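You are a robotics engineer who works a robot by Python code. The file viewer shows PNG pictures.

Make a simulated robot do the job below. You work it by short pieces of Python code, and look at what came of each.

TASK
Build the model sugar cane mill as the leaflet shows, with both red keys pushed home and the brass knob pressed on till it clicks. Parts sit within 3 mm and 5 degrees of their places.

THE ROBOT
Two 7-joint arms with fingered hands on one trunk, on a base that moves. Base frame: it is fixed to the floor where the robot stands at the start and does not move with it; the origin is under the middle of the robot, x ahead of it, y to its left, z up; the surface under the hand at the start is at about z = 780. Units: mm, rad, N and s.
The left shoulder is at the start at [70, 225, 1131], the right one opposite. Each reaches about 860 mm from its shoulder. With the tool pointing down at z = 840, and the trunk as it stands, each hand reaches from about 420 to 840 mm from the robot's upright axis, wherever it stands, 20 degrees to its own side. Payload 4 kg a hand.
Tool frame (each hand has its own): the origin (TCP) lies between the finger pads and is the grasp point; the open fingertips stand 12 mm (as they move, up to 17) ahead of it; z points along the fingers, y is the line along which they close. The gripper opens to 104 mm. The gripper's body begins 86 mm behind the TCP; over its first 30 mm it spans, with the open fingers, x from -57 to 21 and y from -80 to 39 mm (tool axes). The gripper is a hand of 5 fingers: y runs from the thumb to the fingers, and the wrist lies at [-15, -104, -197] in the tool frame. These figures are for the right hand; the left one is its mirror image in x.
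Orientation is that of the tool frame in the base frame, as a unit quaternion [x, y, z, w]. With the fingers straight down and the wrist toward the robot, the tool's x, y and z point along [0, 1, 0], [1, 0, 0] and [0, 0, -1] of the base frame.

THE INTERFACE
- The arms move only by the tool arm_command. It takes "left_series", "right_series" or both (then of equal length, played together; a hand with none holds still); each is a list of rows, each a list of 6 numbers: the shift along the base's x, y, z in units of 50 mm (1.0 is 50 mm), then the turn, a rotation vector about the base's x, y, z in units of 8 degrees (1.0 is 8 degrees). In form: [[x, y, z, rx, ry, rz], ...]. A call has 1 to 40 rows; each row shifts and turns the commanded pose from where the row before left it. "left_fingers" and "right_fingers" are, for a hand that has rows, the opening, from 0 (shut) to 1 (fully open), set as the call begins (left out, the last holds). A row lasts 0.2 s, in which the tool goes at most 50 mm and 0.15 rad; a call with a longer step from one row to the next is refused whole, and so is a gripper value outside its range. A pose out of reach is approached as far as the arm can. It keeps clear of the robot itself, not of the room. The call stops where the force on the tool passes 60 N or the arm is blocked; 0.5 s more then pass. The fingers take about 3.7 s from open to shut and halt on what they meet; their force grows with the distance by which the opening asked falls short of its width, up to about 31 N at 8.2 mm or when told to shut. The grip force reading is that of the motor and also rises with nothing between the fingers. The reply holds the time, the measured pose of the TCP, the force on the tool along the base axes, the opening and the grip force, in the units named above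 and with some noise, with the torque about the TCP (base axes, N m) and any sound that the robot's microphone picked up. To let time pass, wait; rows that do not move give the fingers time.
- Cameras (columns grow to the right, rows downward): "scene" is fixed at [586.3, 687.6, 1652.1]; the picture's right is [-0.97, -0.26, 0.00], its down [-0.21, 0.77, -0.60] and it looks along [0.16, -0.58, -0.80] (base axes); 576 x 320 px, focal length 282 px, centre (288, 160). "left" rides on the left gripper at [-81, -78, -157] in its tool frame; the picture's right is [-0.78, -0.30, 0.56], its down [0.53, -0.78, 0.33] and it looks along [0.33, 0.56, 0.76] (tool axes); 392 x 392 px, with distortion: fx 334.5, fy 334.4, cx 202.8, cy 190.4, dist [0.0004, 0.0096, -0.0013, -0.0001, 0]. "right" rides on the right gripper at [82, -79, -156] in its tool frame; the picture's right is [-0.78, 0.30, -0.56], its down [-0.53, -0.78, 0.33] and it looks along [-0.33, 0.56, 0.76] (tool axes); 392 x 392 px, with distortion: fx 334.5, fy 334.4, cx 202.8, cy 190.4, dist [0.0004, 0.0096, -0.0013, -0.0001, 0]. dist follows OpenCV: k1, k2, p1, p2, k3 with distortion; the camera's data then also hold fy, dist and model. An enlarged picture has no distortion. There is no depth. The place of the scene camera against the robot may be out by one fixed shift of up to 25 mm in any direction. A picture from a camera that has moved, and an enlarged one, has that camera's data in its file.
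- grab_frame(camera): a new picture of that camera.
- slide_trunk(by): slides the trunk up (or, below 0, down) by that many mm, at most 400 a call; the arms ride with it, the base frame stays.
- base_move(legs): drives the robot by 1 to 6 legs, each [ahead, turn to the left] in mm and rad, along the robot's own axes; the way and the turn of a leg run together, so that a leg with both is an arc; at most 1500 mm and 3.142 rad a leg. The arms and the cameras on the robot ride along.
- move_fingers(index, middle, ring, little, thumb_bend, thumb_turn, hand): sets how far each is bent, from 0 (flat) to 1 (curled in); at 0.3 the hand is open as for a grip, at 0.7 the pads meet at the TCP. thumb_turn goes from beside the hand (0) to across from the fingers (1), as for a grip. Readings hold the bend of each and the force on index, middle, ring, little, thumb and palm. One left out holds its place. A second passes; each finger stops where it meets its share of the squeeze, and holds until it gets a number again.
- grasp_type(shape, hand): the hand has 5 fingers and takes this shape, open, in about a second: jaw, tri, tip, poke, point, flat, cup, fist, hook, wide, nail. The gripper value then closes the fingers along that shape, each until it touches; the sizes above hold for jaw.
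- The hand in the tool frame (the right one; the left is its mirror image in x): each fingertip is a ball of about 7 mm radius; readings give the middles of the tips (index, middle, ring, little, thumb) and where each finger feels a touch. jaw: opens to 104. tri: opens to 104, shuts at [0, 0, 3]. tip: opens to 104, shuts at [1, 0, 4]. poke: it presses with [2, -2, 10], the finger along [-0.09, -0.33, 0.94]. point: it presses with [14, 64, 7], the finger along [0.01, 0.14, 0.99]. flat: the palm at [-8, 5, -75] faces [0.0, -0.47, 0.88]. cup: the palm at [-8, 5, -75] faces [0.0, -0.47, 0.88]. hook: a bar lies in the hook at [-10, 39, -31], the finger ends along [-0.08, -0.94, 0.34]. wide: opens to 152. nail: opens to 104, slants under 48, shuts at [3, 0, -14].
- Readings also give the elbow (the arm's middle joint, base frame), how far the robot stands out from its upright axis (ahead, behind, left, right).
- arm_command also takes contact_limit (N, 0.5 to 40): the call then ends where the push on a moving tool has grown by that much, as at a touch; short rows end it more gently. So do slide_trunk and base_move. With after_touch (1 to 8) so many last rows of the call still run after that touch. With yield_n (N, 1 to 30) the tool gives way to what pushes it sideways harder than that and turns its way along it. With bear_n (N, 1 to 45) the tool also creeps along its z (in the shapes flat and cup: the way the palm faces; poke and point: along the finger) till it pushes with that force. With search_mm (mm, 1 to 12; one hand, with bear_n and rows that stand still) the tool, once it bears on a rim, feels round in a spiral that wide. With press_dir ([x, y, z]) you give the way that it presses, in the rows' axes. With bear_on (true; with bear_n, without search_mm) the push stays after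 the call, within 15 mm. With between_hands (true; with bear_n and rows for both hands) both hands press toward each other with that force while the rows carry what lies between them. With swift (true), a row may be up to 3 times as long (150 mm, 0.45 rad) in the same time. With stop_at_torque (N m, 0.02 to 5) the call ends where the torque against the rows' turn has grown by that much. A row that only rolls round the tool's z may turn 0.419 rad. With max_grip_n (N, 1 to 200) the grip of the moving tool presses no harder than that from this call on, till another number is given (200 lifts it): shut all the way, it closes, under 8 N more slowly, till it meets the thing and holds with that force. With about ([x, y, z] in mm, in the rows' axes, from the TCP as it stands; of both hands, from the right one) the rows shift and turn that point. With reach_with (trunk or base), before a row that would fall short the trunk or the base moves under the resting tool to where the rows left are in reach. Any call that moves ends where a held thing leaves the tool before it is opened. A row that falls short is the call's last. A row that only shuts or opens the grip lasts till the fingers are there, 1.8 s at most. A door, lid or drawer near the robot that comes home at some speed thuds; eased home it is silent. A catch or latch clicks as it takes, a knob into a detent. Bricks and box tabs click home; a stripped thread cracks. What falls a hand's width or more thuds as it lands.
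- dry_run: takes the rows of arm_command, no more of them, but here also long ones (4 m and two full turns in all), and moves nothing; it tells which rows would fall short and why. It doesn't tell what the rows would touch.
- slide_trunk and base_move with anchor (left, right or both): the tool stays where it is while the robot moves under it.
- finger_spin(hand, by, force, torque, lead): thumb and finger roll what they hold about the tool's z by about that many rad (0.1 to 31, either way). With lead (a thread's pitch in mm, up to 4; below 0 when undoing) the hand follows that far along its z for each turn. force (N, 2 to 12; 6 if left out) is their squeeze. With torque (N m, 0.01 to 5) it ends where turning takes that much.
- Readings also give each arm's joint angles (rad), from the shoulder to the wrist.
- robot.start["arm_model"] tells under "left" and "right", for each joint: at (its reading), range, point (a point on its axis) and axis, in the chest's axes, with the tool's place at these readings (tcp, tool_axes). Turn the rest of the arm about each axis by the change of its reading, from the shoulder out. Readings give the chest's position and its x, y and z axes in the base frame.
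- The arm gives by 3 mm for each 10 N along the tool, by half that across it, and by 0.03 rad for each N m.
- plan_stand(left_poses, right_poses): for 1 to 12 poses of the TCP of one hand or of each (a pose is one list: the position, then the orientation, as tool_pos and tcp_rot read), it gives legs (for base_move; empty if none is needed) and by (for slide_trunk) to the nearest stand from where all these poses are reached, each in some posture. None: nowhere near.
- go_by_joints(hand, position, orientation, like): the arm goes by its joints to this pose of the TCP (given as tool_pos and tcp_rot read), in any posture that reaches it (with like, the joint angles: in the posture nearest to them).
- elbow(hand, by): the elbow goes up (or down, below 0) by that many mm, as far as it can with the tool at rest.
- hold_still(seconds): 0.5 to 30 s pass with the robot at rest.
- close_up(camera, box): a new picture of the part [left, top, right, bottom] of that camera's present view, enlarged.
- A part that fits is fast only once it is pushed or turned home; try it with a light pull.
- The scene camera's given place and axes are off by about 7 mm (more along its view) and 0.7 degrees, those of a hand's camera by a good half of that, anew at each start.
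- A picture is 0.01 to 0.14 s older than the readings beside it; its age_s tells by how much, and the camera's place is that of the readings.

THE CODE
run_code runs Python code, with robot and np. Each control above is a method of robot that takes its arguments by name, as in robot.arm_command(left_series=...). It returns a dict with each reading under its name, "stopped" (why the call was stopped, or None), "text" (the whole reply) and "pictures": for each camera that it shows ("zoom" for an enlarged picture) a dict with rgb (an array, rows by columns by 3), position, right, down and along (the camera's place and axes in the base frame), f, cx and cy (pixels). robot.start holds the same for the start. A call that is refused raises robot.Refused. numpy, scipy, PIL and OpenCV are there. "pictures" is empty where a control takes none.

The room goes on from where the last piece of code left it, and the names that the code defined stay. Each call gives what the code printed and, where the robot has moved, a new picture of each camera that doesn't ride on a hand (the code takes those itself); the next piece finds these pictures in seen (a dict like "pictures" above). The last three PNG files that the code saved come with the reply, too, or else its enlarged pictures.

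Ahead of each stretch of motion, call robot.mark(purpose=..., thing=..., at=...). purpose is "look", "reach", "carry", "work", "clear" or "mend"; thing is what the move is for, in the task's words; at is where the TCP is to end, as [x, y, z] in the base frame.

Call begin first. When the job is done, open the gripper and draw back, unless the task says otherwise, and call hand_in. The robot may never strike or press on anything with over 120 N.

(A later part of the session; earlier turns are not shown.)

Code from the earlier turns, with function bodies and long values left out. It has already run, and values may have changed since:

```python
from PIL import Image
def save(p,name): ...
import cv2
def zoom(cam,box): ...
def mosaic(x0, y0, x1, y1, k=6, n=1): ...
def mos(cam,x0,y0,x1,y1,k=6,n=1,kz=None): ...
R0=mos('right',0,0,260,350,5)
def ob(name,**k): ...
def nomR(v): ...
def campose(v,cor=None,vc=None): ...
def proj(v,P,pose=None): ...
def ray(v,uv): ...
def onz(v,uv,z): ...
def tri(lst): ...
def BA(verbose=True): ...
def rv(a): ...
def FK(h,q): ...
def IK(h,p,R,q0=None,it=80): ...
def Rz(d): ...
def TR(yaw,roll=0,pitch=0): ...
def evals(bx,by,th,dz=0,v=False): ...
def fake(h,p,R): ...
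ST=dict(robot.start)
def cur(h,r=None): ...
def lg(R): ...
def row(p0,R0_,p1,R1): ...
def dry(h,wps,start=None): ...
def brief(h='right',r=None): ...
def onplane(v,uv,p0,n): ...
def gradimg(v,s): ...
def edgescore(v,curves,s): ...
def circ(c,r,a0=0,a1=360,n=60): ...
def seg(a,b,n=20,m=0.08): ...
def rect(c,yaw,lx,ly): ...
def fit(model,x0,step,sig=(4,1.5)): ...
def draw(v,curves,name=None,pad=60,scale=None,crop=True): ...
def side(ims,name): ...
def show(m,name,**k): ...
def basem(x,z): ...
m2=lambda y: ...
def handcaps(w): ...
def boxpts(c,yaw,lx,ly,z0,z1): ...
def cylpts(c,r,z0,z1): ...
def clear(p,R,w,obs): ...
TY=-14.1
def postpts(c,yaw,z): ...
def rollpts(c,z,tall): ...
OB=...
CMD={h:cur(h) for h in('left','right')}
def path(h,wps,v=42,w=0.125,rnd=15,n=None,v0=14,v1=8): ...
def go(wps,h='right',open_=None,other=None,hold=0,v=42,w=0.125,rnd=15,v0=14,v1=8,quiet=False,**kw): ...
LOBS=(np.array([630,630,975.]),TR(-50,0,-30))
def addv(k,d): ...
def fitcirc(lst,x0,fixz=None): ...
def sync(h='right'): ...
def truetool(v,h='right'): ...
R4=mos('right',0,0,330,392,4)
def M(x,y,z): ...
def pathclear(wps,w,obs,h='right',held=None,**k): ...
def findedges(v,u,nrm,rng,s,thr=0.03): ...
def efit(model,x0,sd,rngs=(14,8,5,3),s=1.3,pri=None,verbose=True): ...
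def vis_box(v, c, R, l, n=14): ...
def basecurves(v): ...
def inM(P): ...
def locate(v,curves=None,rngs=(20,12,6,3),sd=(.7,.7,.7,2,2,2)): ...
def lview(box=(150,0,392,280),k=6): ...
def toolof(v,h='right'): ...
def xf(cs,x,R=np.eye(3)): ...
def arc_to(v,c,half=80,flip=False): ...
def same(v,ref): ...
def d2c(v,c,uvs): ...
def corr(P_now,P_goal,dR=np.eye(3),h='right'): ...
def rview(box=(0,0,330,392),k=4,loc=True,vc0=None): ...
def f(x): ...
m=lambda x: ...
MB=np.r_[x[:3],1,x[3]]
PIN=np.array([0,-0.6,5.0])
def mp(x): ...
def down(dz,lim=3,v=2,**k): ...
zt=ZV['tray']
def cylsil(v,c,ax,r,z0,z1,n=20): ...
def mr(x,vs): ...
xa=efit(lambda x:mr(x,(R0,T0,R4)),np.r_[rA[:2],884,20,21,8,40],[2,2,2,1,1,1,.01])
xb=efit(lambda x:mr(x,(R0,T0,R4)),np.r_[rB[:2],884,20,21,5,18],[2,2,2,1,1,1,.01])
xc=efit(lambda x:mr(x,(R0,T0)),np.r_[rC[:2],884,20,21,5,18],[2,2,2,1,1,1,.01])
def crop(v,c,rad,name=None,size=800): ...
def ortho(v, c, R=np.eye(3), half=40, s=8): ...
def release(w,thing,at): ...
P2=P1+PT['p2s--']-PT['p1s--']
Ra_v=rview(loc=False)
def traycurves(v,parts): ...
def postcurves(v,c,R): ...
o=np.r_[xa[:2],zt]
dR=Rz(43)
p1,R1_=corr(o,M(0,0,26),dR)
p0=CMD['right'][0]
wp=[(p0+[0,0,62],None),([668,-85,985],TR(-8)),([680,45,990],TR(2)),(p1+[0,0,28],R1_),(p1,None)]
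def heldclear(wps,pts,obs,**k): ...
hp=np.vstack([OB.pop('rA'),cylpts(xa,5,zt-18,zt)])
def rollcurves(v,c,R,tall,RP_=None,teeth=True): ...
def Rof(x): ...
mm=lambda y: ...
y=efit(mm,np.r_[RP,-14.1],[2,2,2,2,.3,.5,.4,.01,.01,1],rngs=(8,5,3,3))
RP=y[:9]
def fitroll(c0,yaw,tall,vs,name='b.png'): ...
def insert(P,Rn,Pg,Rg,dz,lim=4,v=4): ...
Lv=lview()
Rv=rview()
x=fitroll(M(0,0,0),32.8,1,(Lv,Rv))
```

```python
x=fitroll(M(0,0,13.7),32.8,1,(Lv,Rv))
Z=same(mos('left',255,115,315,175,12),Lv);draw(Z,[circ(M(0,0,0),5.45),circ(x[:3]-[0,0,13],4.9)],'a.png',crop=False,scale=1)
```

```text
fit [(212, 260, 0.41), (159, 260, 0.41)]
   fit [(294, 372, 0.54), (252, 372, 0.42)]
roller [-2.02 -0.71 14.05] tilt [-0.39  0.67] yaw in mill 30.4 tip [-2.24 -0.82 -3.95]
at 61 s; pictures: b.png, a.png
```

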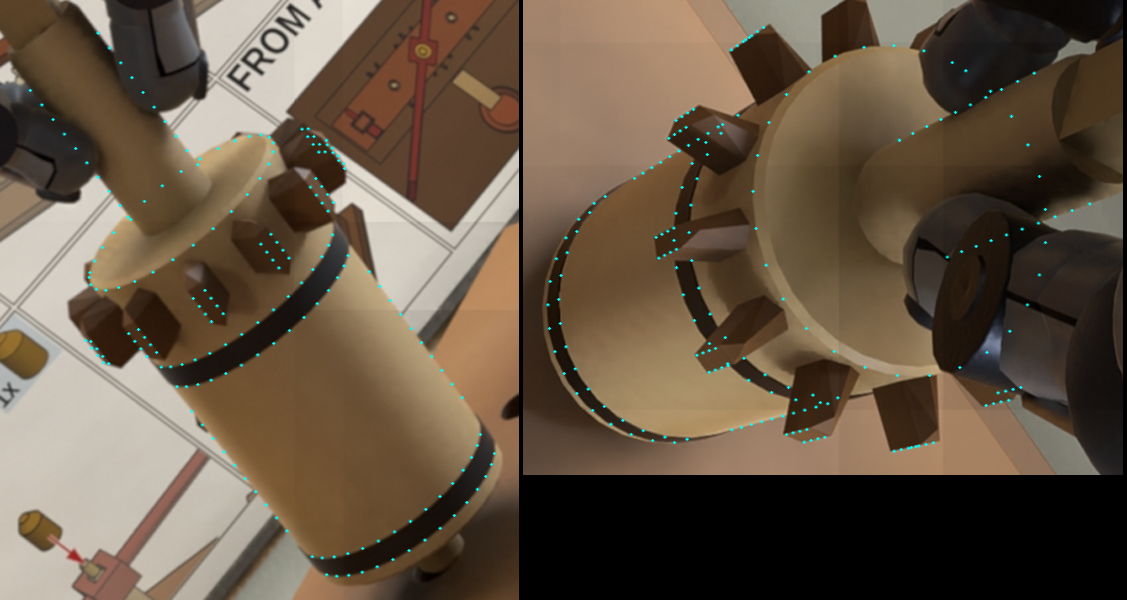

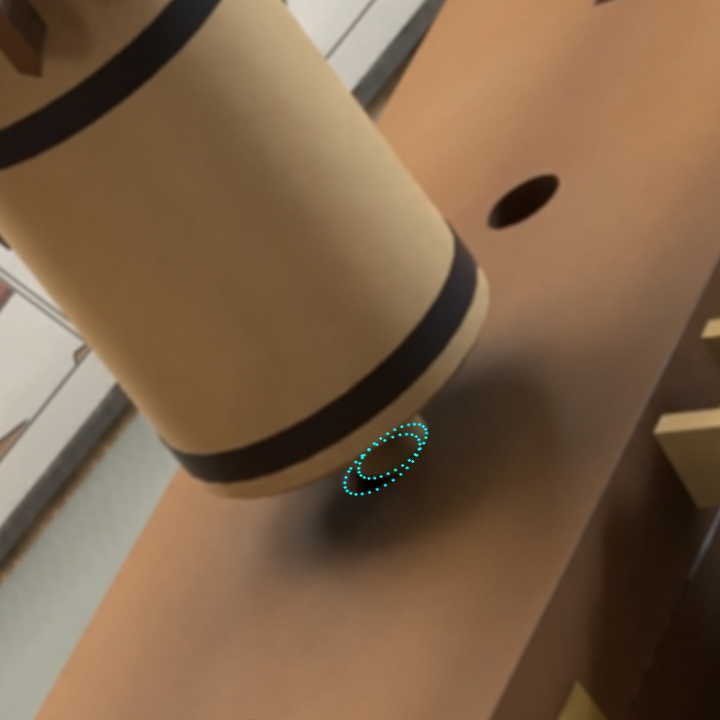

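```python
tip=x[:3]-14*Rof(x)[:,2]
r=insert(tip,np.eye(3),M(0,0,0.8),np.eye(3),16.5,lim=5,v=3)
def autofit(prev,prevtool,Rv):
    pt,Rt=toolof(Rv);p0,R0_=prevtool;return pt+Rt@R0_.T@(prev-p0)
tl=toolof(Rv);Lv=lview();Rv=rview();x=fitroll(autofit(x[:3],tl,Rv),32.8,1,(Lv,Rv))
```

```text
t 63.0 right p [811.7 347.9 940.5] yaw 29.4 z [0.02, 0.018, -1.0] F [0.1, -1.1, 3.0] T [0.05, -0.04, 0.0] w 7.8 g 10.1 ff [7.4, 4.3, 0.1, 0.0, 8.7, 0.0] stop None
   | right_touch: [[5.6, 6.5, 3.4], [-4.9, 7.3, 3.9], -, -, [-0.1, -6.3, 2.4]]
   | right joints allow a turn about the tool's z of: [2.618, -2.094]
   rows 7 err [-1.4   0.25  3.15] [ 0.22 -0.06 -0.53]
   sunk 13.3 of 16.5
   fit [(684, 892, 0.52)]
   left moved [-0.07 -0.05 -0.12  0.51 -0.2   0.12]
   fit [(366, 812, 0.34)]
   right vc [ 0.23 -1.14  0.48  1.07 -2.55  0.61] tool [812.93 348.79 940.88]
   fit [(202, 260, 0.42), (159, 260, 0.37)]
   fit [(282, 372, 0.49), (253, 372, 0.44)]
roller [-0.12 -0.26  1.2 ] tilt [-0.74  0.21] yaw in mill 31.7 tip [ -0.2   -0.49 -16.8 ]
at 63 s; pictures: scene, b.png
```

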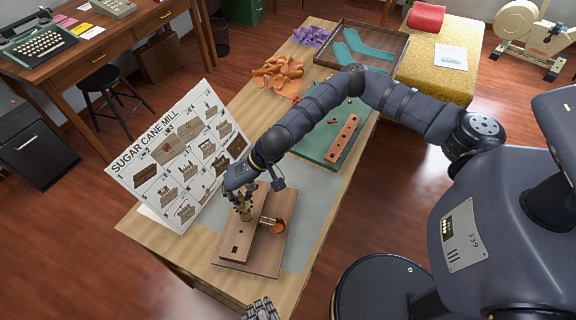

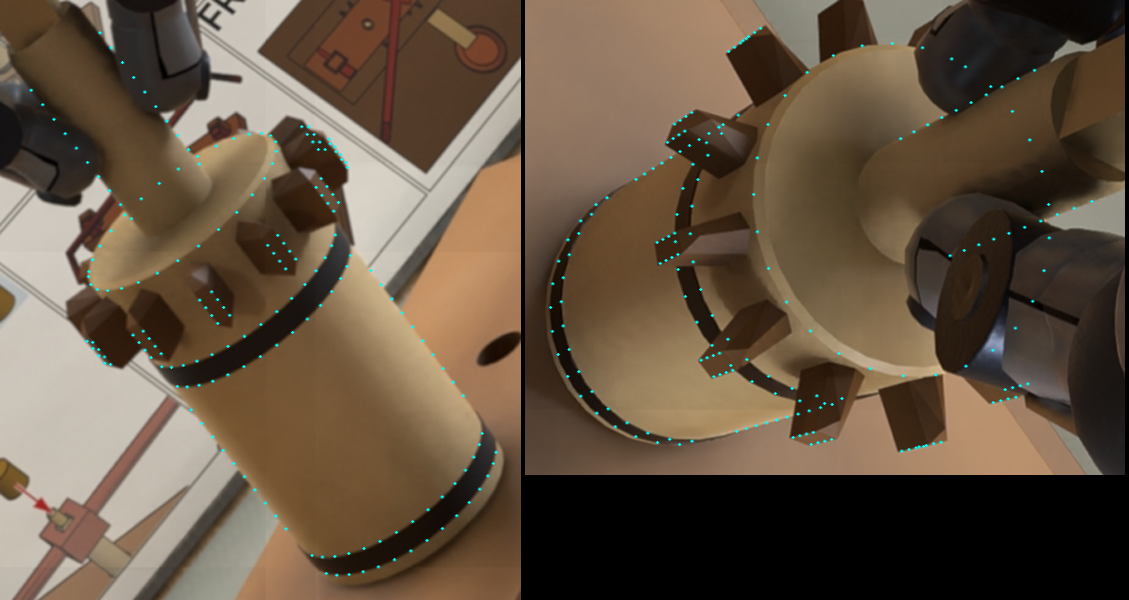

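```python
OB['mA']=rollpts(M(0,0,0),829,1)
for yy in(-52,52):print(yy,[(ps,clear(M(0,yy,101),TR(ps),24,{'m':OB['mA']}).get('m')) for ps in(-30,-15,0,15,30,45,55,65,80)])
for xx in(xb,xc):print([(ps,clear(np.r_[xx[:2],901],TR(ps),30,OB)) for ps in(-14,20)])
Ra=TR(-14);tg=np.r_[xb[:2],895]-Ra@(PIN+[0,1,0]);p0=CMD['right'][0]
wp=[(p0+[0,0,80],None),([750,100,1010],TR(10)),(tg+[0,0,55],Ra),(tg,None)]
print(pathclear(wp,34,OB,rnd=12))
release(34,'tall middle roller',p0+[0,0,80])
robot.mark(purpose='reach',thing='side roller',at=[float(x) for x in tg])
r=go(wp,rnd=12,v1=5)
Lv=lview();Sv=mos('scene',215,175,290,250,9,2);x=fitroll(M(0,0,1),34,1,(Lv,Sv));XA=x
Rb_v=rview(loc=False)
print(locate(Rb_v,traycurves(Rb_v,[(xb,4.9,18),(xc,4.9,18)])+postcurves(Rb_v,np.r_[P2[:2],zt],Rz(TY)),rngs=(25,15,8,4),sd=(2,2,2,3,3,3)))
pt,Rt=toolof(Rb_v);off=Rt.T@(np.r_[xb[:2],895]-pt);print(off)
Image.fromarray(cv2.resize(Rb_v['rgb'],None,fx=.6,fy=.6)).save('a.png')
```

```text
-52 [(-30, 14.0), (-15, 17.4), (0, 17.6), (15, 14.0), (30, 11.6), (45, 10.4), (55, 5.4), (65, -2.2), (80, -9.2)]
52 [(-30, -7.6), (-15, -7.8), (0, -4.9), (15, -3.3), (30, 2.0), (45, 10.1), (55, 9.2), (65, 5.3), (80, 1.0)]
[(-14, {'rB': 5.2}), (20, {'rB': 5.1})]
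[(-14, {'rC': 5.2}), (20, {'rC': 5.1})]
{'mA': 3.5, 'rB': 4.5}
t 69.4 right p [ 695.3 -231.9  901.8] yaw -14.1 z [0.004, 0.001, -1.0] F [0.4, 0.1, -0.4] T [0.02, 0.03, 0.02] w 33.9 g 0.0 ff [0.0, 0.1, 0.1, 0.1, 0.0, 0.0] stop None
   | right joints allow a turn about the tool's z of: [2.967, -1.745]
   rows 21 err [0.06 0.78 1.8 ] [ 0.05 -0.25 -0.13]
   fit [(673, 892, 0.5)]
   left moved [ 0.07 -0.08  0.13 -0.27  0.08  0.24]
   fit [(219, 260, 0.41), (215, 260, 0.28)]
   fit [(298, 372, 0.46), (282, 372, 0.34)]
roller [-0.12 -0.17  1.02] tilt [-0.07  0.12] yaw in mill 32.0 tip [ -0.15  -0.19 -16.98]
   fit [(164, 586, 0.42)]
[-0.34  0.07 -0.45 -0.89  1.18  1.91]
[ 0.56 -0.79  6.01]
at 69 s; pictures: scene, b.png, a.png
```

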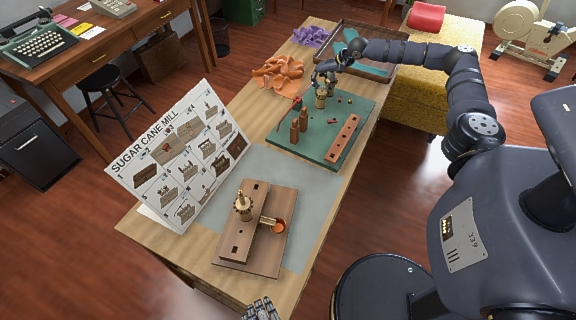

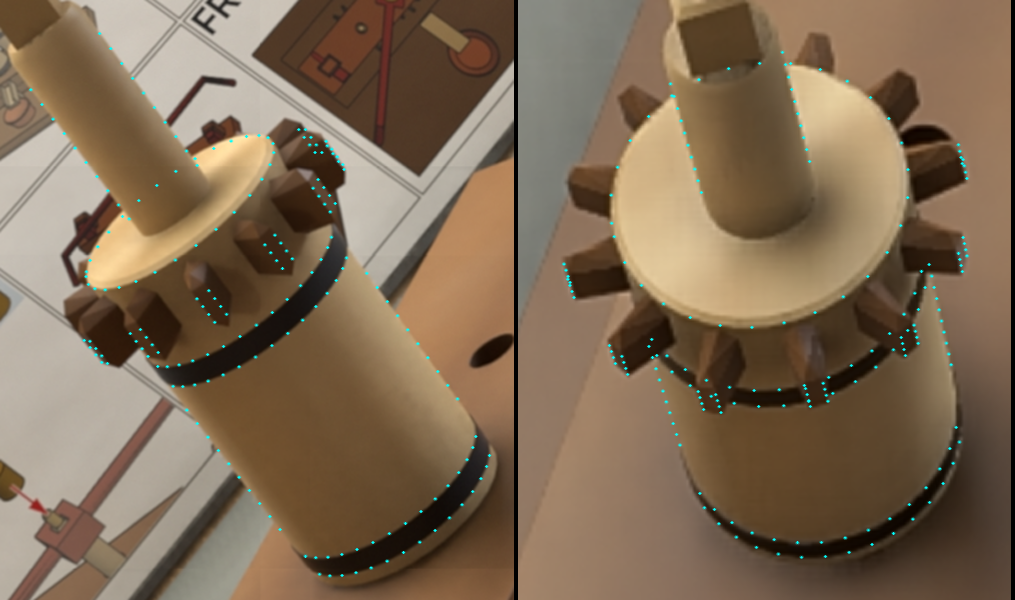

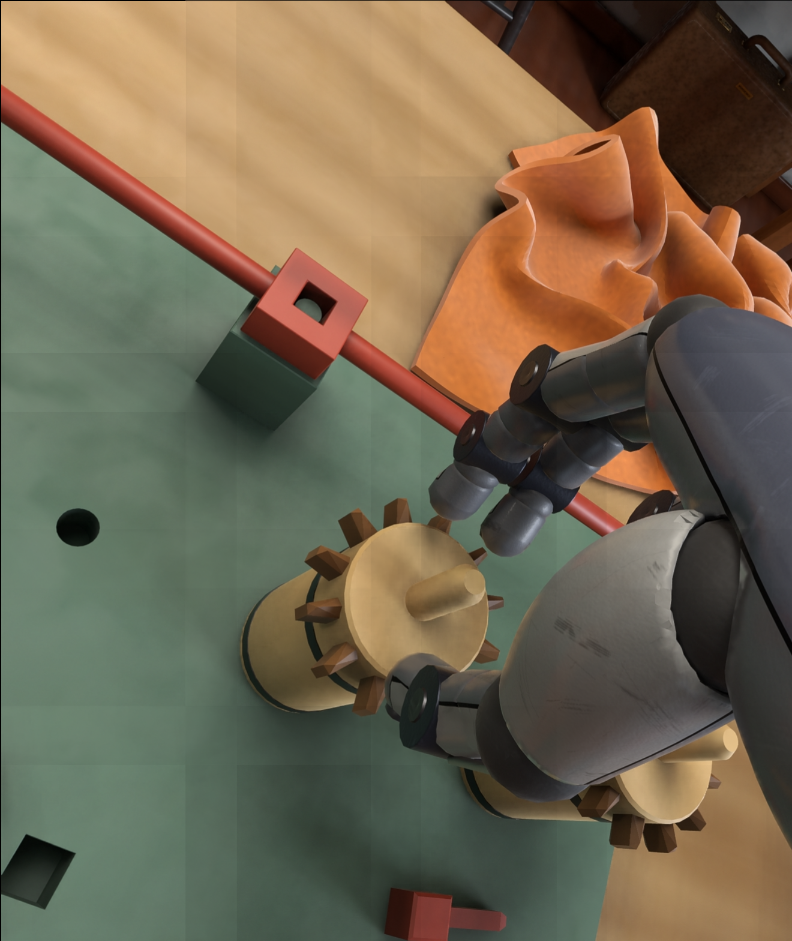

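```python
e=Rt@(off-[0.2,0.8,6]);e[2]=0
r=go([(tg+e,None)],open_=0,max_grip_n=7,hold=8);print(ST['right_fingertips'])
G=mos('right',80,150,280,340,4);Sv=mos('scene',300,70,340,115,16);side([G['rgb'],Sv['rgb']],'a.png')
```

```text
t 71.6 right p [ 695.7 -232.   901. ] yaw -14.1 z [0.004, 0.001, -1.0] F [-0.4, 0.7, 0.4] T [0.03, 0.04, 0.03] w 1.5 g 5.3 ff [4.0, 2.2, 0.0, 0.0, 3.7, 0.1] stop None
   | right_mean force: [-0.06, 0.09, 0.03]
   | right_touch: [[6.1, 6.4, 4.1], [-3.5, 2.5, 3.6], -, -, [0.9, -1.2, 2.8]]
   | right joints allow a turn about the tool's z of: [2.967, -1.745]
   rows 1 err [ 1.91 -0.05  1.  ] [ 0.05 -0.25 -0.13]
[[9.0, 10.9, 3.7], [-8.1, 4.1, 4.0], [-25.0, -6.8, -60.5], [-36.3, -7.6, -67.0], [-0.1, -7.1, 2.3]]
at 72 s; pictures: scene, a.png
```

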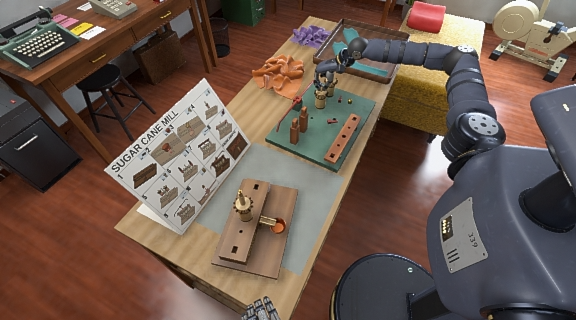

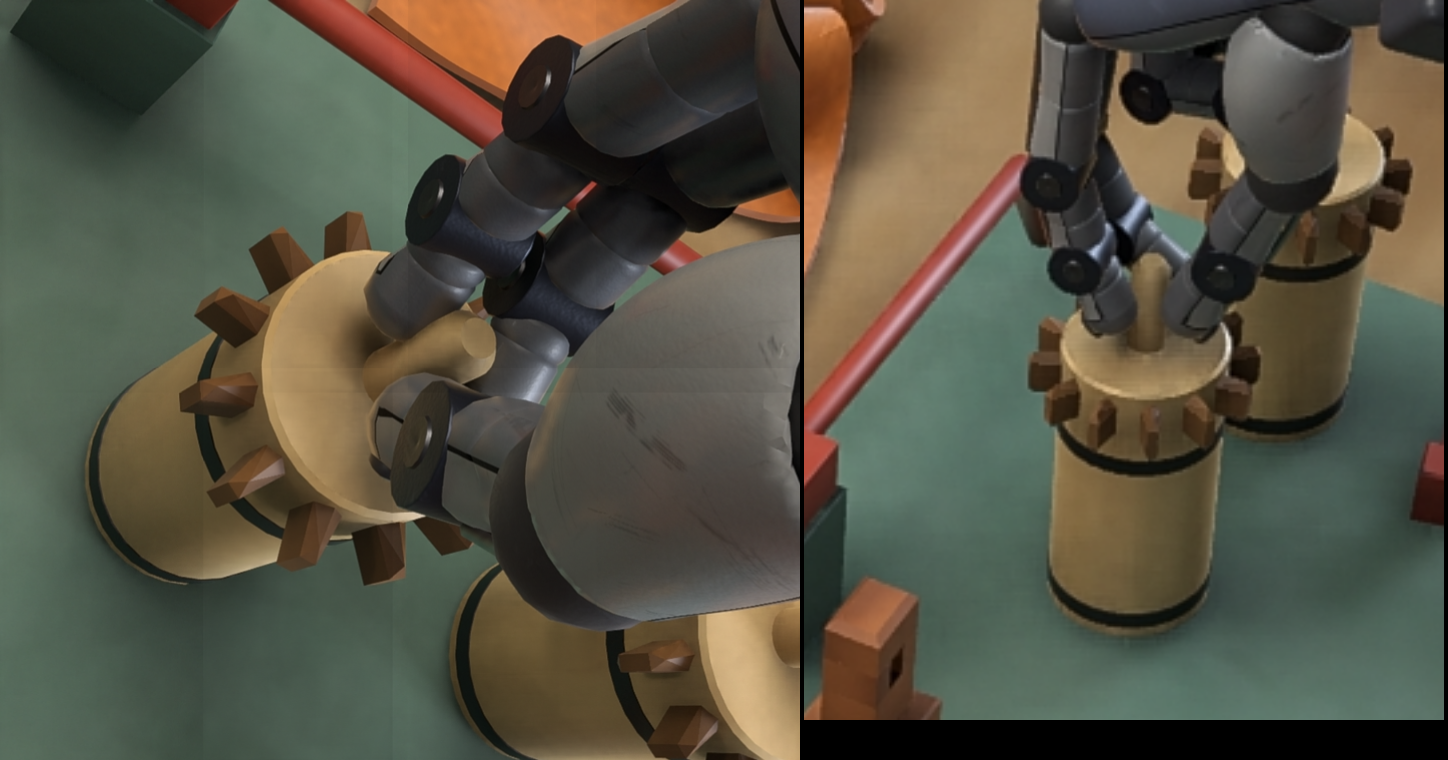

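```python
p0,Rc=CMD['right'];o=p0+Rc@[1,1,101-0.7]
p1,R1_=corr(o,M(0,-60,21),Rz(-0.5))
wp=[(p0+[0,0,62],None),([668,-90,975],TR(-14)),([680,45,978],None),(p1+[-10,-25,20],R1_),(p1,None)]
hp=np.vstack([OB.pop('rB'),cylpts(xb,5,zt-18,zt)]);print(pathclear(wp,10,OB),heldclear(wp,hp,OB,rnd=12))
robot.mark(purpose='carry',thing='side roller',at=[float(x) for x in p1+[0,8,-20]])
r=go(wp,v0=4,v1=4,rnd=12,v=36)
Lv=lview();Rv=rview()
pt,Rt=toolof(Rv);x=fitroll(pt+Rt@[1,1,100],MB[2]-17,0,(Lv,Rv))
side([crop(Lv,M(0,-30,70),480)['rgb'],cv2.resize(draw(Rv,basecurves(Rv),crop=False,scale=1),None,fx=.5,fy=.5)],'a.png')
```

```text
{} {'mA': 9.0}
t 76.4 right p [813.5 286.9 953.6] yaw -14.6 z [0.0, 0.0, -1.0] F [-0.2, 0.3, -1.7] T [0.03, -0.03, -0.02] w 0.9 g 7.0 ff [5.7, 3.1, 0.0, 0.0, 5.5, 0.0] stop None
   | right_touch: [[5.1, 7.4, 4.0], [-2.7, 3.4, 3.4], -, -, [0.8, -0.7, 2.7]]
   | right joints allow a turn about the tool's z of: [2.094, -2.793]
   rows 21 err [-1.03 -0.86  1.61] [ 0.    0.   -0.13]
   fit [(656, 892, 0.48)]
   left moved [-0.1   0.09 -0.03 -0.24 -0.35 -0.07]
   fit [(131, 812, 0.77)]
   right vc [ 0.4  -4.59 -6.54 -3.88  1.35 -1.2 ] tool [813.99 291.88 959.9 ]
   fit [(100, 260, 1.09), (126, 260, 0.96)]
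   fit [(150, 372, 1.12), (135, 372, 1.01)]
roller [ -2.58 -57.86  24.61] tilt [0.56 2.95] yaw in mill -18.6 tip [ -3.49 -57.64   6.64]
at 76 s; pictures: scene, b.png, a.png
```

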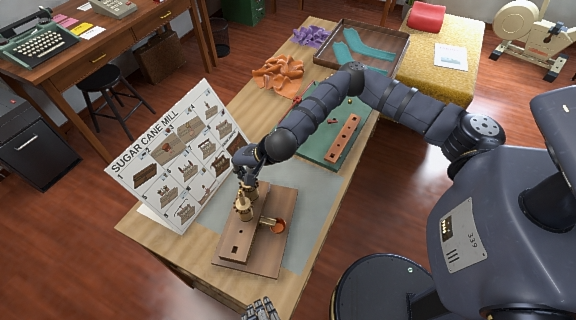

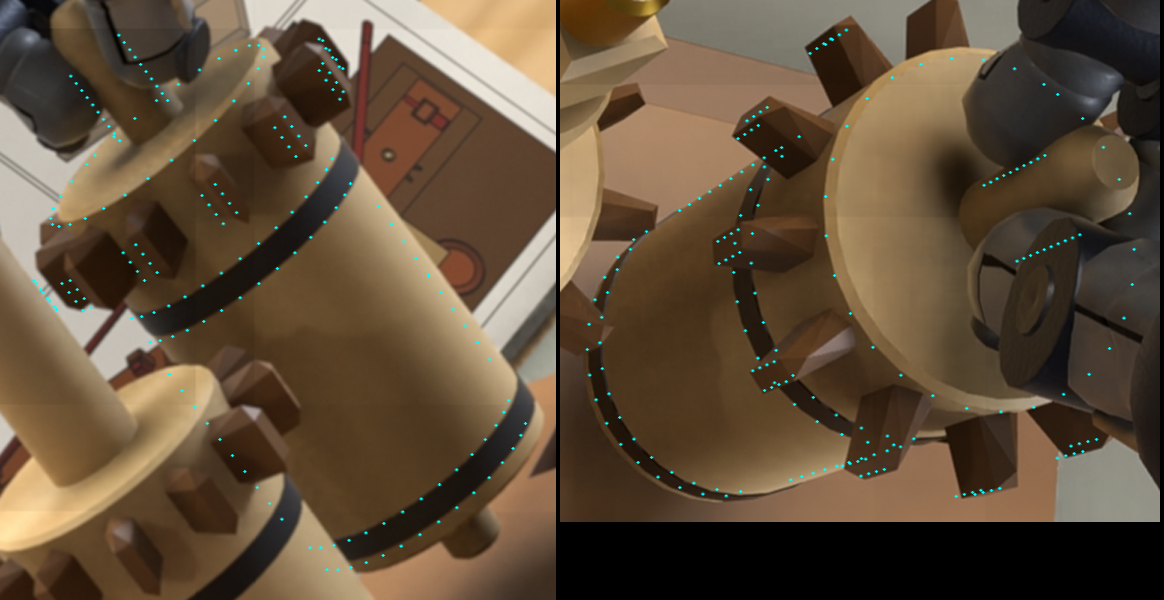

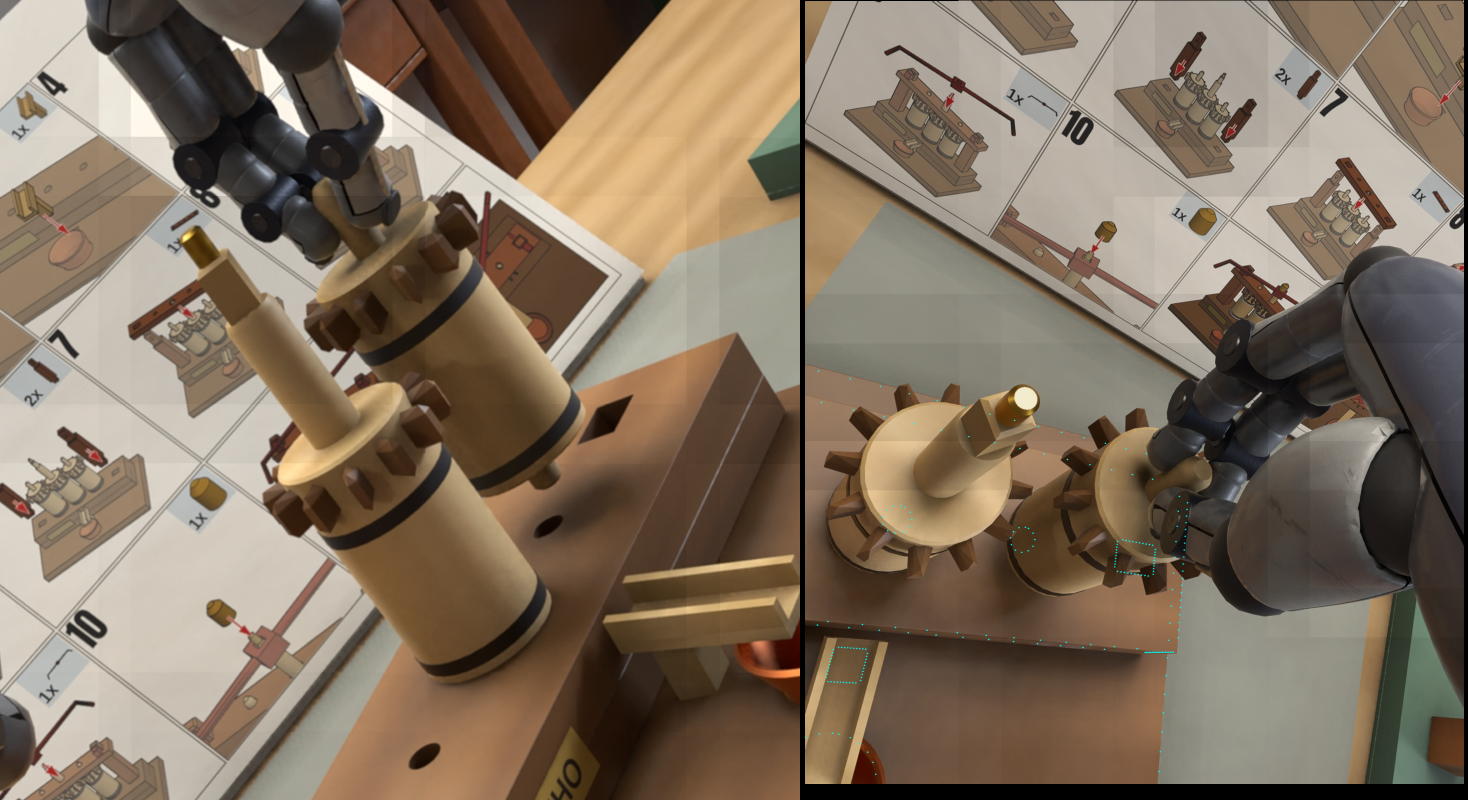

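```python
PLACED={'A':('roll',XA,1)}
def millcurves(v):
    cs=basecurves(v)
    for k,(t,x_,tall) in PLACED.items():
        cs+=rollcurves(v,x_[:3],Rof(x_),tall,teeth=False) if t=='roll' else postcurves(v,x_[:3],Rof(x_))
    return cs
def reloc(v):
    v['vc']=np.zeros(6);print('   right vc',locate(v,millcurves(v),rngs=(22,14,8,5,3),sd=(1,1,1,2,2,2)),'tool',toolof(v)[0],'cmd',CMD['right'][0])
def rview(box=(0,0,330,392),k=4,loc=True):
    v=mos('right',*box,k)
    if loc:reloc(v)
    return v
reloc(Rv);pt,Rt=toolof(Rv);x=fitroll(pt+Rt@[1,0,100],MB[2]-17,0,(Lv,Rv))
```

```text
fit [(324, 1072, 0.45)]
   right vc [ 1.06 -0.9   0.66 -0.19 -1.29 -0.89] tool [814.66 287.39 953.42] cmd [814.53 287.76 951.99]
   fit [(171, 260, 0.45), (153, 260, 0.4)]
   fit [(270, 372, 0.53), (238, 372, 0.46)]
roller [ -3.15 -60.52  24.41] tilt [-0.17  3.03] yaw in mill -17.8 tip [ -4.1  -60.53   6.44]
at 76 s; pictures: b.png
```

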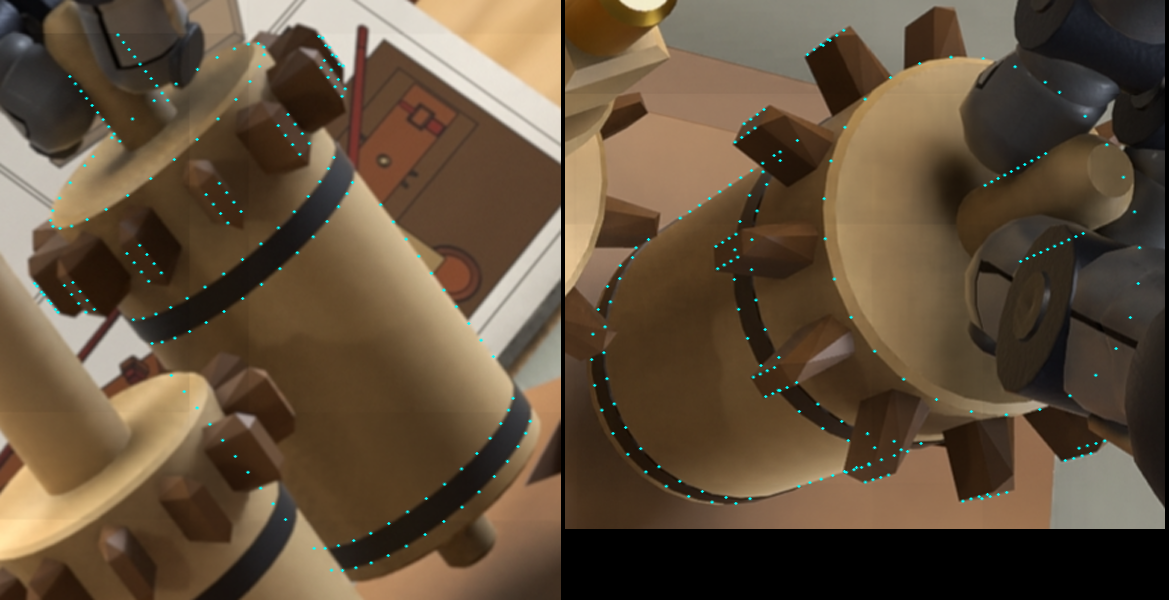

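```python
def align(x,Pg,Rg,v=6,**k):
    p1,R1_=corr(x[:3],Pg,Rg@Rof(x).T);return go([(p1,R1_)],v=v,w=.04,v0=3,v1=2,quiet=True,**k)
align(x,M(0,-52.7,17.5),Rz(MB[2]-17))
Lv=lview();Rv=rview();x=fitroll(M(0,-52.7,17.5),MB[2]-17,0,(Lv,Rv))
```

```text
fit [(653, 892, 0.48)]
   left moved [ 0.06 -0.02  0.    0.08  0.34 -0.17]
   fit [(349, 1072, 0.39)]
   right vc [-0.12 -1.69 -1.25 -0.74 -0.98 -1.61] tool [812.93 294.45 946.45] cmd [812.18 295.39 945.05]
   fit [(146, 260, 0.55), (133, 260, 0.48)]
   fit [(229, 372, 0.59), (225, 372, 0.5)]
roller [  0.32 -53.68  17.5 ] tilt [-0.25  0.19] yaw in mill -17.1 tip [  0.26 -53.76  -0.5 ]
at 77 s; pictures: scene, b.png
```

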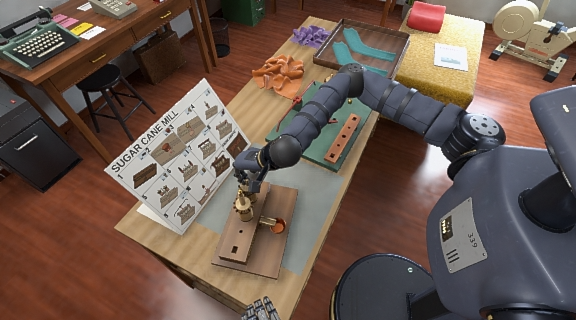

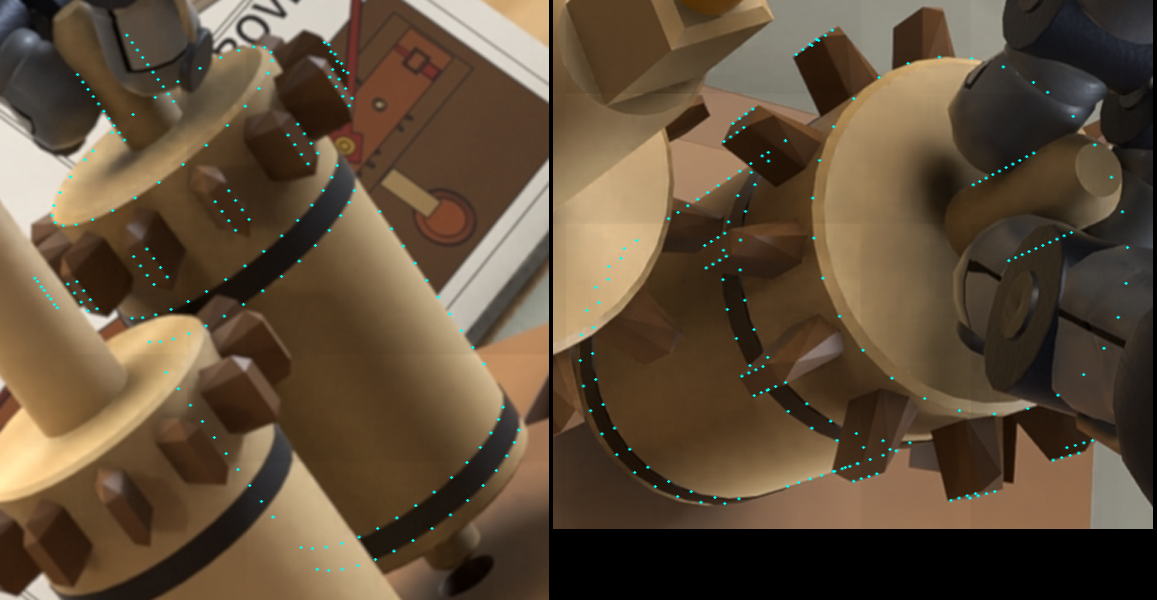

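```python
I3=np.eye(3)
r=insert(x[:3],I3,M(0,-52,16),I3,17,lim=4,v=3)
Lv=lview();Rv=rview();pt,Rt=toolof(Rv);x=fitroll(np.r_[M(0,-52,0)[:2],pt[2]-98.3],MB[2]-17,0,(Lv,Rv))
```

```text
t 78.9 right p [811.7 296.2 931.1] yaw -13.9 z [0.054, -0.001, -0.999] F [1.1, -1.2, 3.0] T [0.03, -0.01, -0.01] w 1.0 g 7.3 ff [6.0, 3.6, 0.0, 0.1, 5.7, 0.1] stop None
   | right_touch: [[5.2, 6.3, 4.5], [-4.3, 2.1, 2.5], -, -, [1.5, -1.0, 3.0]]
   | right joints allow a turn about the tool's z of: [2.094, -3.142]
   rows 7 err [-0.08 -0.86  4.55] [-0.25 -0.07 -0.19]
   sunk 12.4 of 17
   fit [(647, 892, 0.5)]
   left moved [-0.02 -0.04 -0.1   0.36 -0.03  0.06]
   fit [(365, 1072, 0.48)]
   right vc [-0.89 -0.15 -0.17 -1.83 -1.13 -3.01] tool [812.17 296.7  929.54] cmd [811.78 297.06 926.55]
   fit [(144, 260, 0.42), (104, 260, 0.41)]
   fit [(198, 372, 0.49), (169, 372, 0.47)]
roller [  0.17 -51.63   1.11] tilt [-0.31 -0.12] yaw in mill -17.2 tip [  0.2  -51.73 -16.89]
at 79 s; pictures: scene, b.png
```

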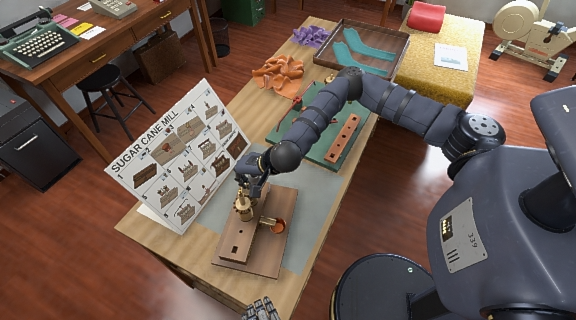

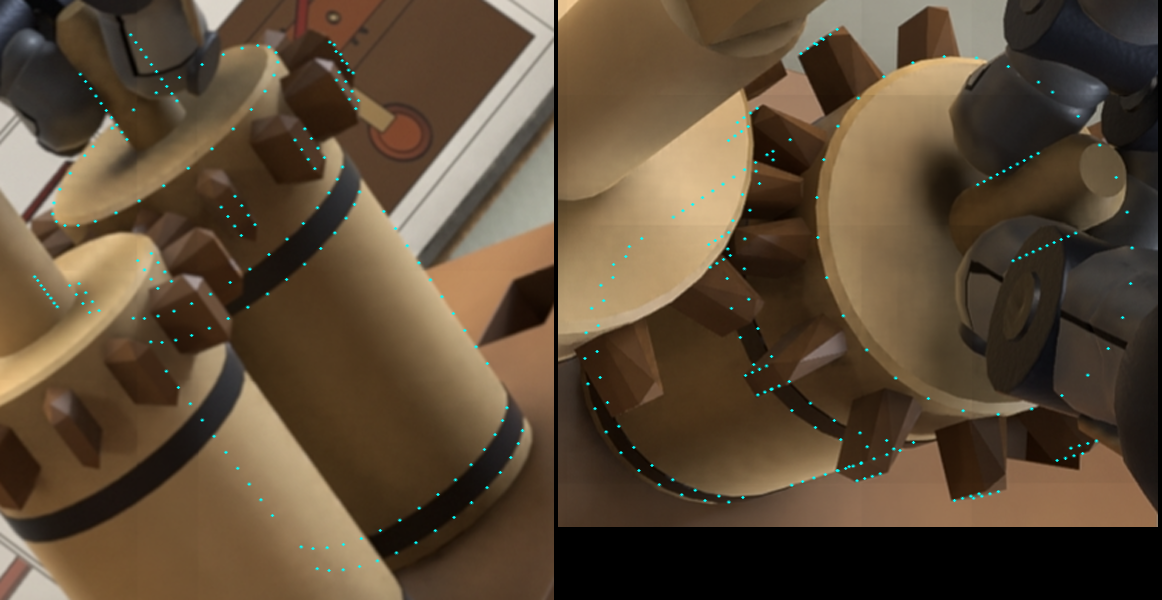

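```python
def release(w,thing,at,up=0,hold=4):
    robot.mark(purpose='clear',thing=thing,at=[float(x) for x in at]);return go([(CMD['right'][0]+[0,0,up],None)],open_=w,quiet=True,hold=hold if up else 0)
OB['mB']=rollpts(M(0,-52,0),829,0)
tg=np.r_[xc[:2],894.5]-Ra@[-0.3,2.5,5];p0=CMD['right'][0]
wp=[(p0+[0,0,48],None),([760,100,975],Ra),(tg+[0,0,55],Ra),(tg,None)]
print(pathclear(wp,30,OB,rnd=10))
release(30,'side roller',p0+[0,0,48],2)
robot.mark(purpose='reach',thing='second side roller',at=[float(x) for x in tg])
r=go(wp,rnd=10,v1=5)
Lv=lview();Sv=mos('scene',215,165,290,250,9,2);XA=fitroll(M(0,0,1),34,1,(Lv,Sv));XB=fitroll(M(0,-52,1),-14,0,(Lv,Sv));PLACED.update(A=('roll',XA,1),B=('roll',XB,0))
Rb_v=rview(loc=False)
print(locate(Rb_v,rollcurves(Rb_v,np.r_[xc[:2],zt],Rz(TY),0),rngs=(25,15,8,4),sd=(1.5,1.5,1.5,2,2,2)))
pt,Rt=toolof(Rb_v);off=Rt.T@(np.r_[xc[:2],895]-pt);print(off)
Image.fromarray(cv2.resize(Rb_v['rgb'],None,fx=.5,fy=.5)).save('a.png')
```

```text
{'mA': 20.3, 'mB': 7.9, 'rC': 4.0}
t 84.9 right p [ 670.7 -319.9  901.9] yaw -14.2 z [0.006, -0.001, -1.0] F [-0.2, 0.2, -0.8] T [0.02, -0.02, -0.03] w 30.6 g 0.1 ff [0.0, 0.1, 0.1, 0.0, 0.0, 0.0] stop None
   | right joints allow a turn about the tool's z of: [2.443, -1.047]
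   rows 21 err [-0.28 -0.78  2.4 ] [-0.04 -0.32 -0.22]
   fit [(650, 892, 0.46)]
   left moved [ 0.05 -0.05  0.13 -0.3   0.    0.14]
   fit [(225, 260, 0.42), (206, 260, 0.26)]
   fit [(305, 372, 0.49), (284, 372, 0.29)]
roller [-0.13 -0.2   1.05] tilt [-0.09  0.1 ] yaw in mill 32.0 tip [ -0.16  -0.23 -16.95]
   fit [(172, 260, 0.36), (156, 260, 0.38)]
   fit [(229, 372, 0.41), (195, 372, 0.38)]
roller [  0.4  -51.82   1.13] tilt [-0.16  0.05] yaw in mill -16.1 tip [  0.39 -51.87 -16.87]
   fit [(247, 372, 0.48)]
[ 0.37 -1.52  0.61  0.16 -0.25 -0.55]
[0.38 1.26 6.53]
at 85 s; pictures: scene, b.png, a.png
```

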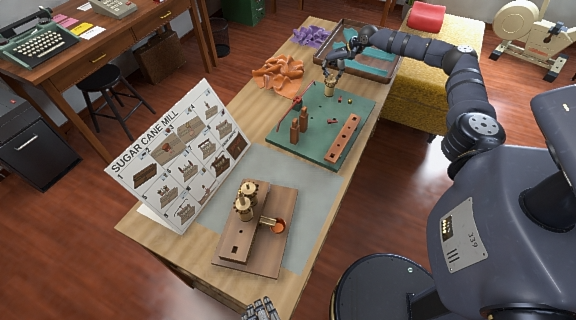

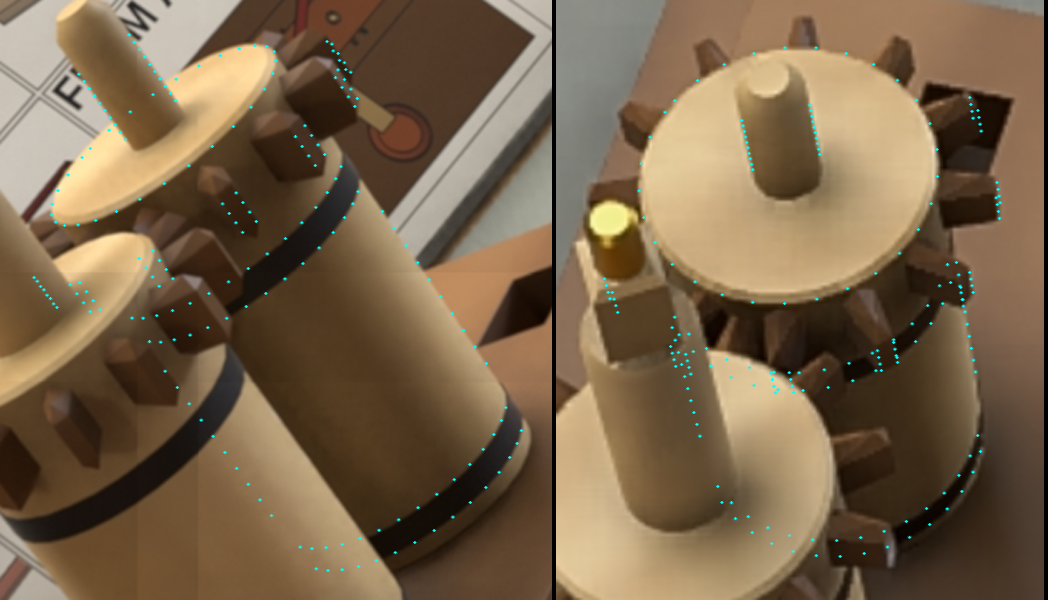

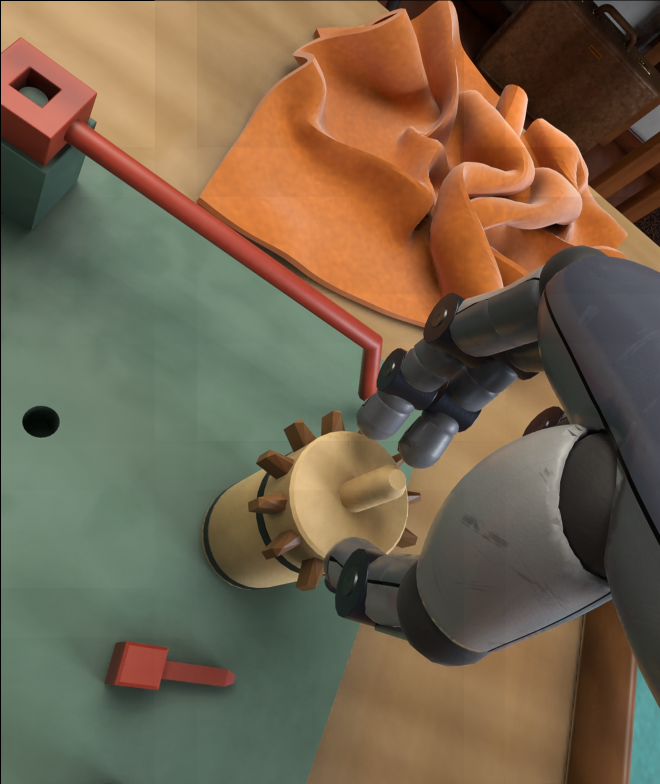

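```python
RK1=Rb_v
r=go([(tg,None)],open_=0,max_grip_n=7,hold=2);print(ST['right_fingertips'])
G=same(mos('right',80,150,280,340,4),RK1);Sv=mos('scene',312,65,352,110,16)
x=fitroll(np.r_[xc[:2],zt],TY,0,(G,Sv));print(x-np.r_[xc[:2],zt,0,0,0]);print(RK1['position'],mos('right',0,0,20,20,2)['position'])
```

```text
t 87.2 right p [ 670.6 -320.   901.8] yaw -14.2 z [0.006, -0.001, -1.0] F [-0.1, -0.4, -0.3] T [-0.01, -0.03, 0.0] w 0.2 g 5.2 ff [4.5, 2.9, 0.0, 0.1, 3.0, 0.0] stop None
   | right_mean force: [-0.03, 0.02, 0.17]
   | right_touch: [[4.6, 4.8, 4.2], [-4.0, 1.0, 3.8], -, -, [0.5, -3.6, 2.9]]
   | right joints allow a turn about the tool's z of: [2.443, -1.047]
   rows 1 err [-0.38 -0.88  2.3 ] [-0.04 -0.32 -0.22]
[[9.2, 7.3, 3.7], [-9.4, 1.4, 3.2], [-25.1, -6.7, -62.5], [-36.9, -7.0, -67.8], [-0.2, -9.4, 2.9]]
   fit [(150, 260, 0.38), (166, 260, 0.73)]
   fit [(235, 372, 0.39), (243, 372, 0.76)]
roller [-172.57 -661.57  -29.05] tilt [-0.79  0.24] yaw in mill -18.4 tip [-172.66 -661.81  -47.05]
[ -0.98  -0.7    0.39  -0.79   0.24 -15.62]
[ 613.4 -220.2 1056.1] [ 613.3 -220.3 1056. ]
at 87 s; pictures: scene, b.png
```

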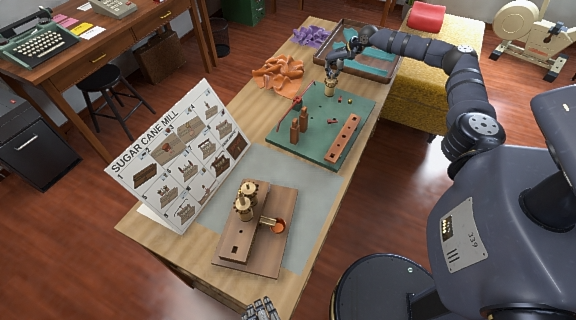

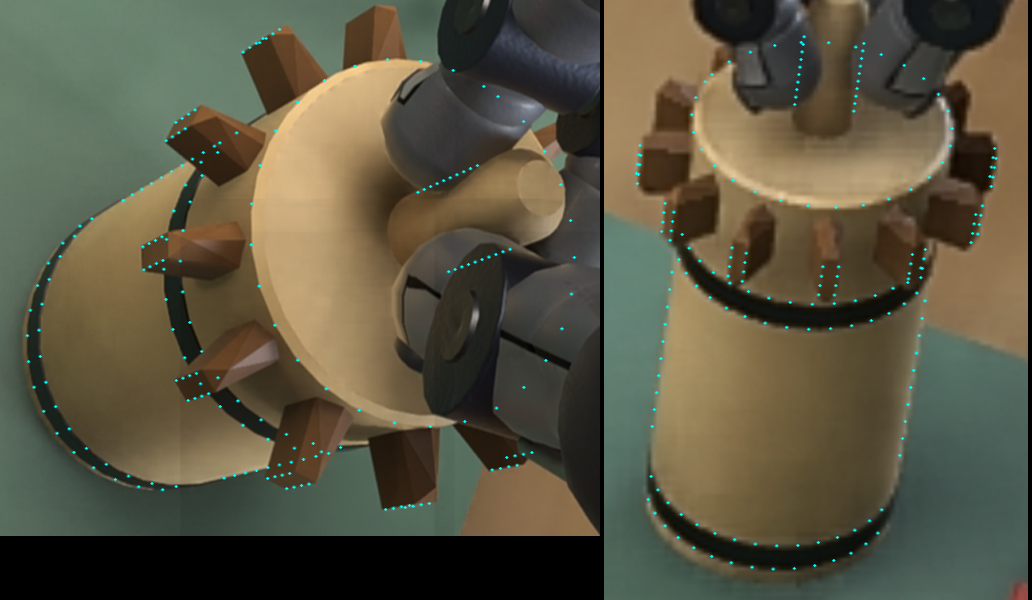

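```python
p0,Rc=CMD['right'];pt,Rt=toolof(RK1);o=p0+(x[:3]-pt)
p1,R1_=corr(o,M(0,58,18),Rz(61.4))
wp=[(p0+[0,0,62],None),([665,-90,972],TR(0)),([678,45,975],TR(15)),(M(-88,20,143),TR(44)),(M(-55,78,138),R1_),(p1+[0,10,10],R1_),(p1,None)]
hp=np.vstack([OB.pop('rC'),cylpts(xc,5,zt-15,zt)]);OB['spout']=boxpts(M(-66,0,0),MB[2],48,20,820,829)
LH=np.vstack([LOBS[0]+seg(a*[-1,1,1],b*[-1,1,1],5,0)@LOBS[1].T for a,b,r_ in handcaps(104)]+[LOBS[0]+np.array(ST['left_fingertips'])@LOBS[1].T]);OB['left']=LH
print(pathclear(wp,10,OB,rnd=14),heldclear(wp,hp,OB,rnd=14))
robot.mark(purpose='carry',thing='second side roller',at=[float(x) for x in p1+[0,-6,-17]])
r=go(wp,v0=4,v1=3,rnd=14,v=36)
Lv=lview();Rv=rview()
pt,Rt=toolof(Rv);x=fitroll(pt+Rt@[0,0,99.5],MB[2]+43,0,(Lv,Rv))
```

```text
{'mA': 19.7} {'block': 22.7, 'mA': 5.6}
t 93.5 right p [811.4 404.  949.8] yaw 47.2 z [0.001, 0.004, -1.0] F [-0.2, 0.2, -0.8] T [-0.04, -0.01, 0.0] w 0.8 g 7.2 ff [5.8, 3.8, 0.0, 0.0, 4.7, 0.0] stop None
   | right_touch: [[5.0, 4.6, 4.0], [-4.4, 1.6, 3.3], -, -, [1.2, -3.1, 2.5]]
   | right joints allow a turn about the tool's z of: [2.443, -1.571]
   rows 29 err [ 2.08 -2.33  1.22] [ 0.21 -0.08 -0.22]
   fit [(625, 892, 0.49)]
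   left moved [-0.06  0.12 -0.02 -0.27 -0.09 -0.31]
   fit [(518, 1332, 0.37)]
   right vc [ 0.28 -1.66  0.   -2.1  -1.79 -1.14] tool [810.18 405.77 949.89] cmd [809.32 406.33 948.58]
   fit [(205, 260, 0.37), (150, 260, 0.42)]
   fit [(287, 372, 0.5), (229, 372, 0.4)]
roller [-3.41 54.96 19.96] tilt [-2.42  1.79] yaw in mill 41.2 tip [-4.01 54.23  1.99]
at 94 s; pictures: scene, b.png
```

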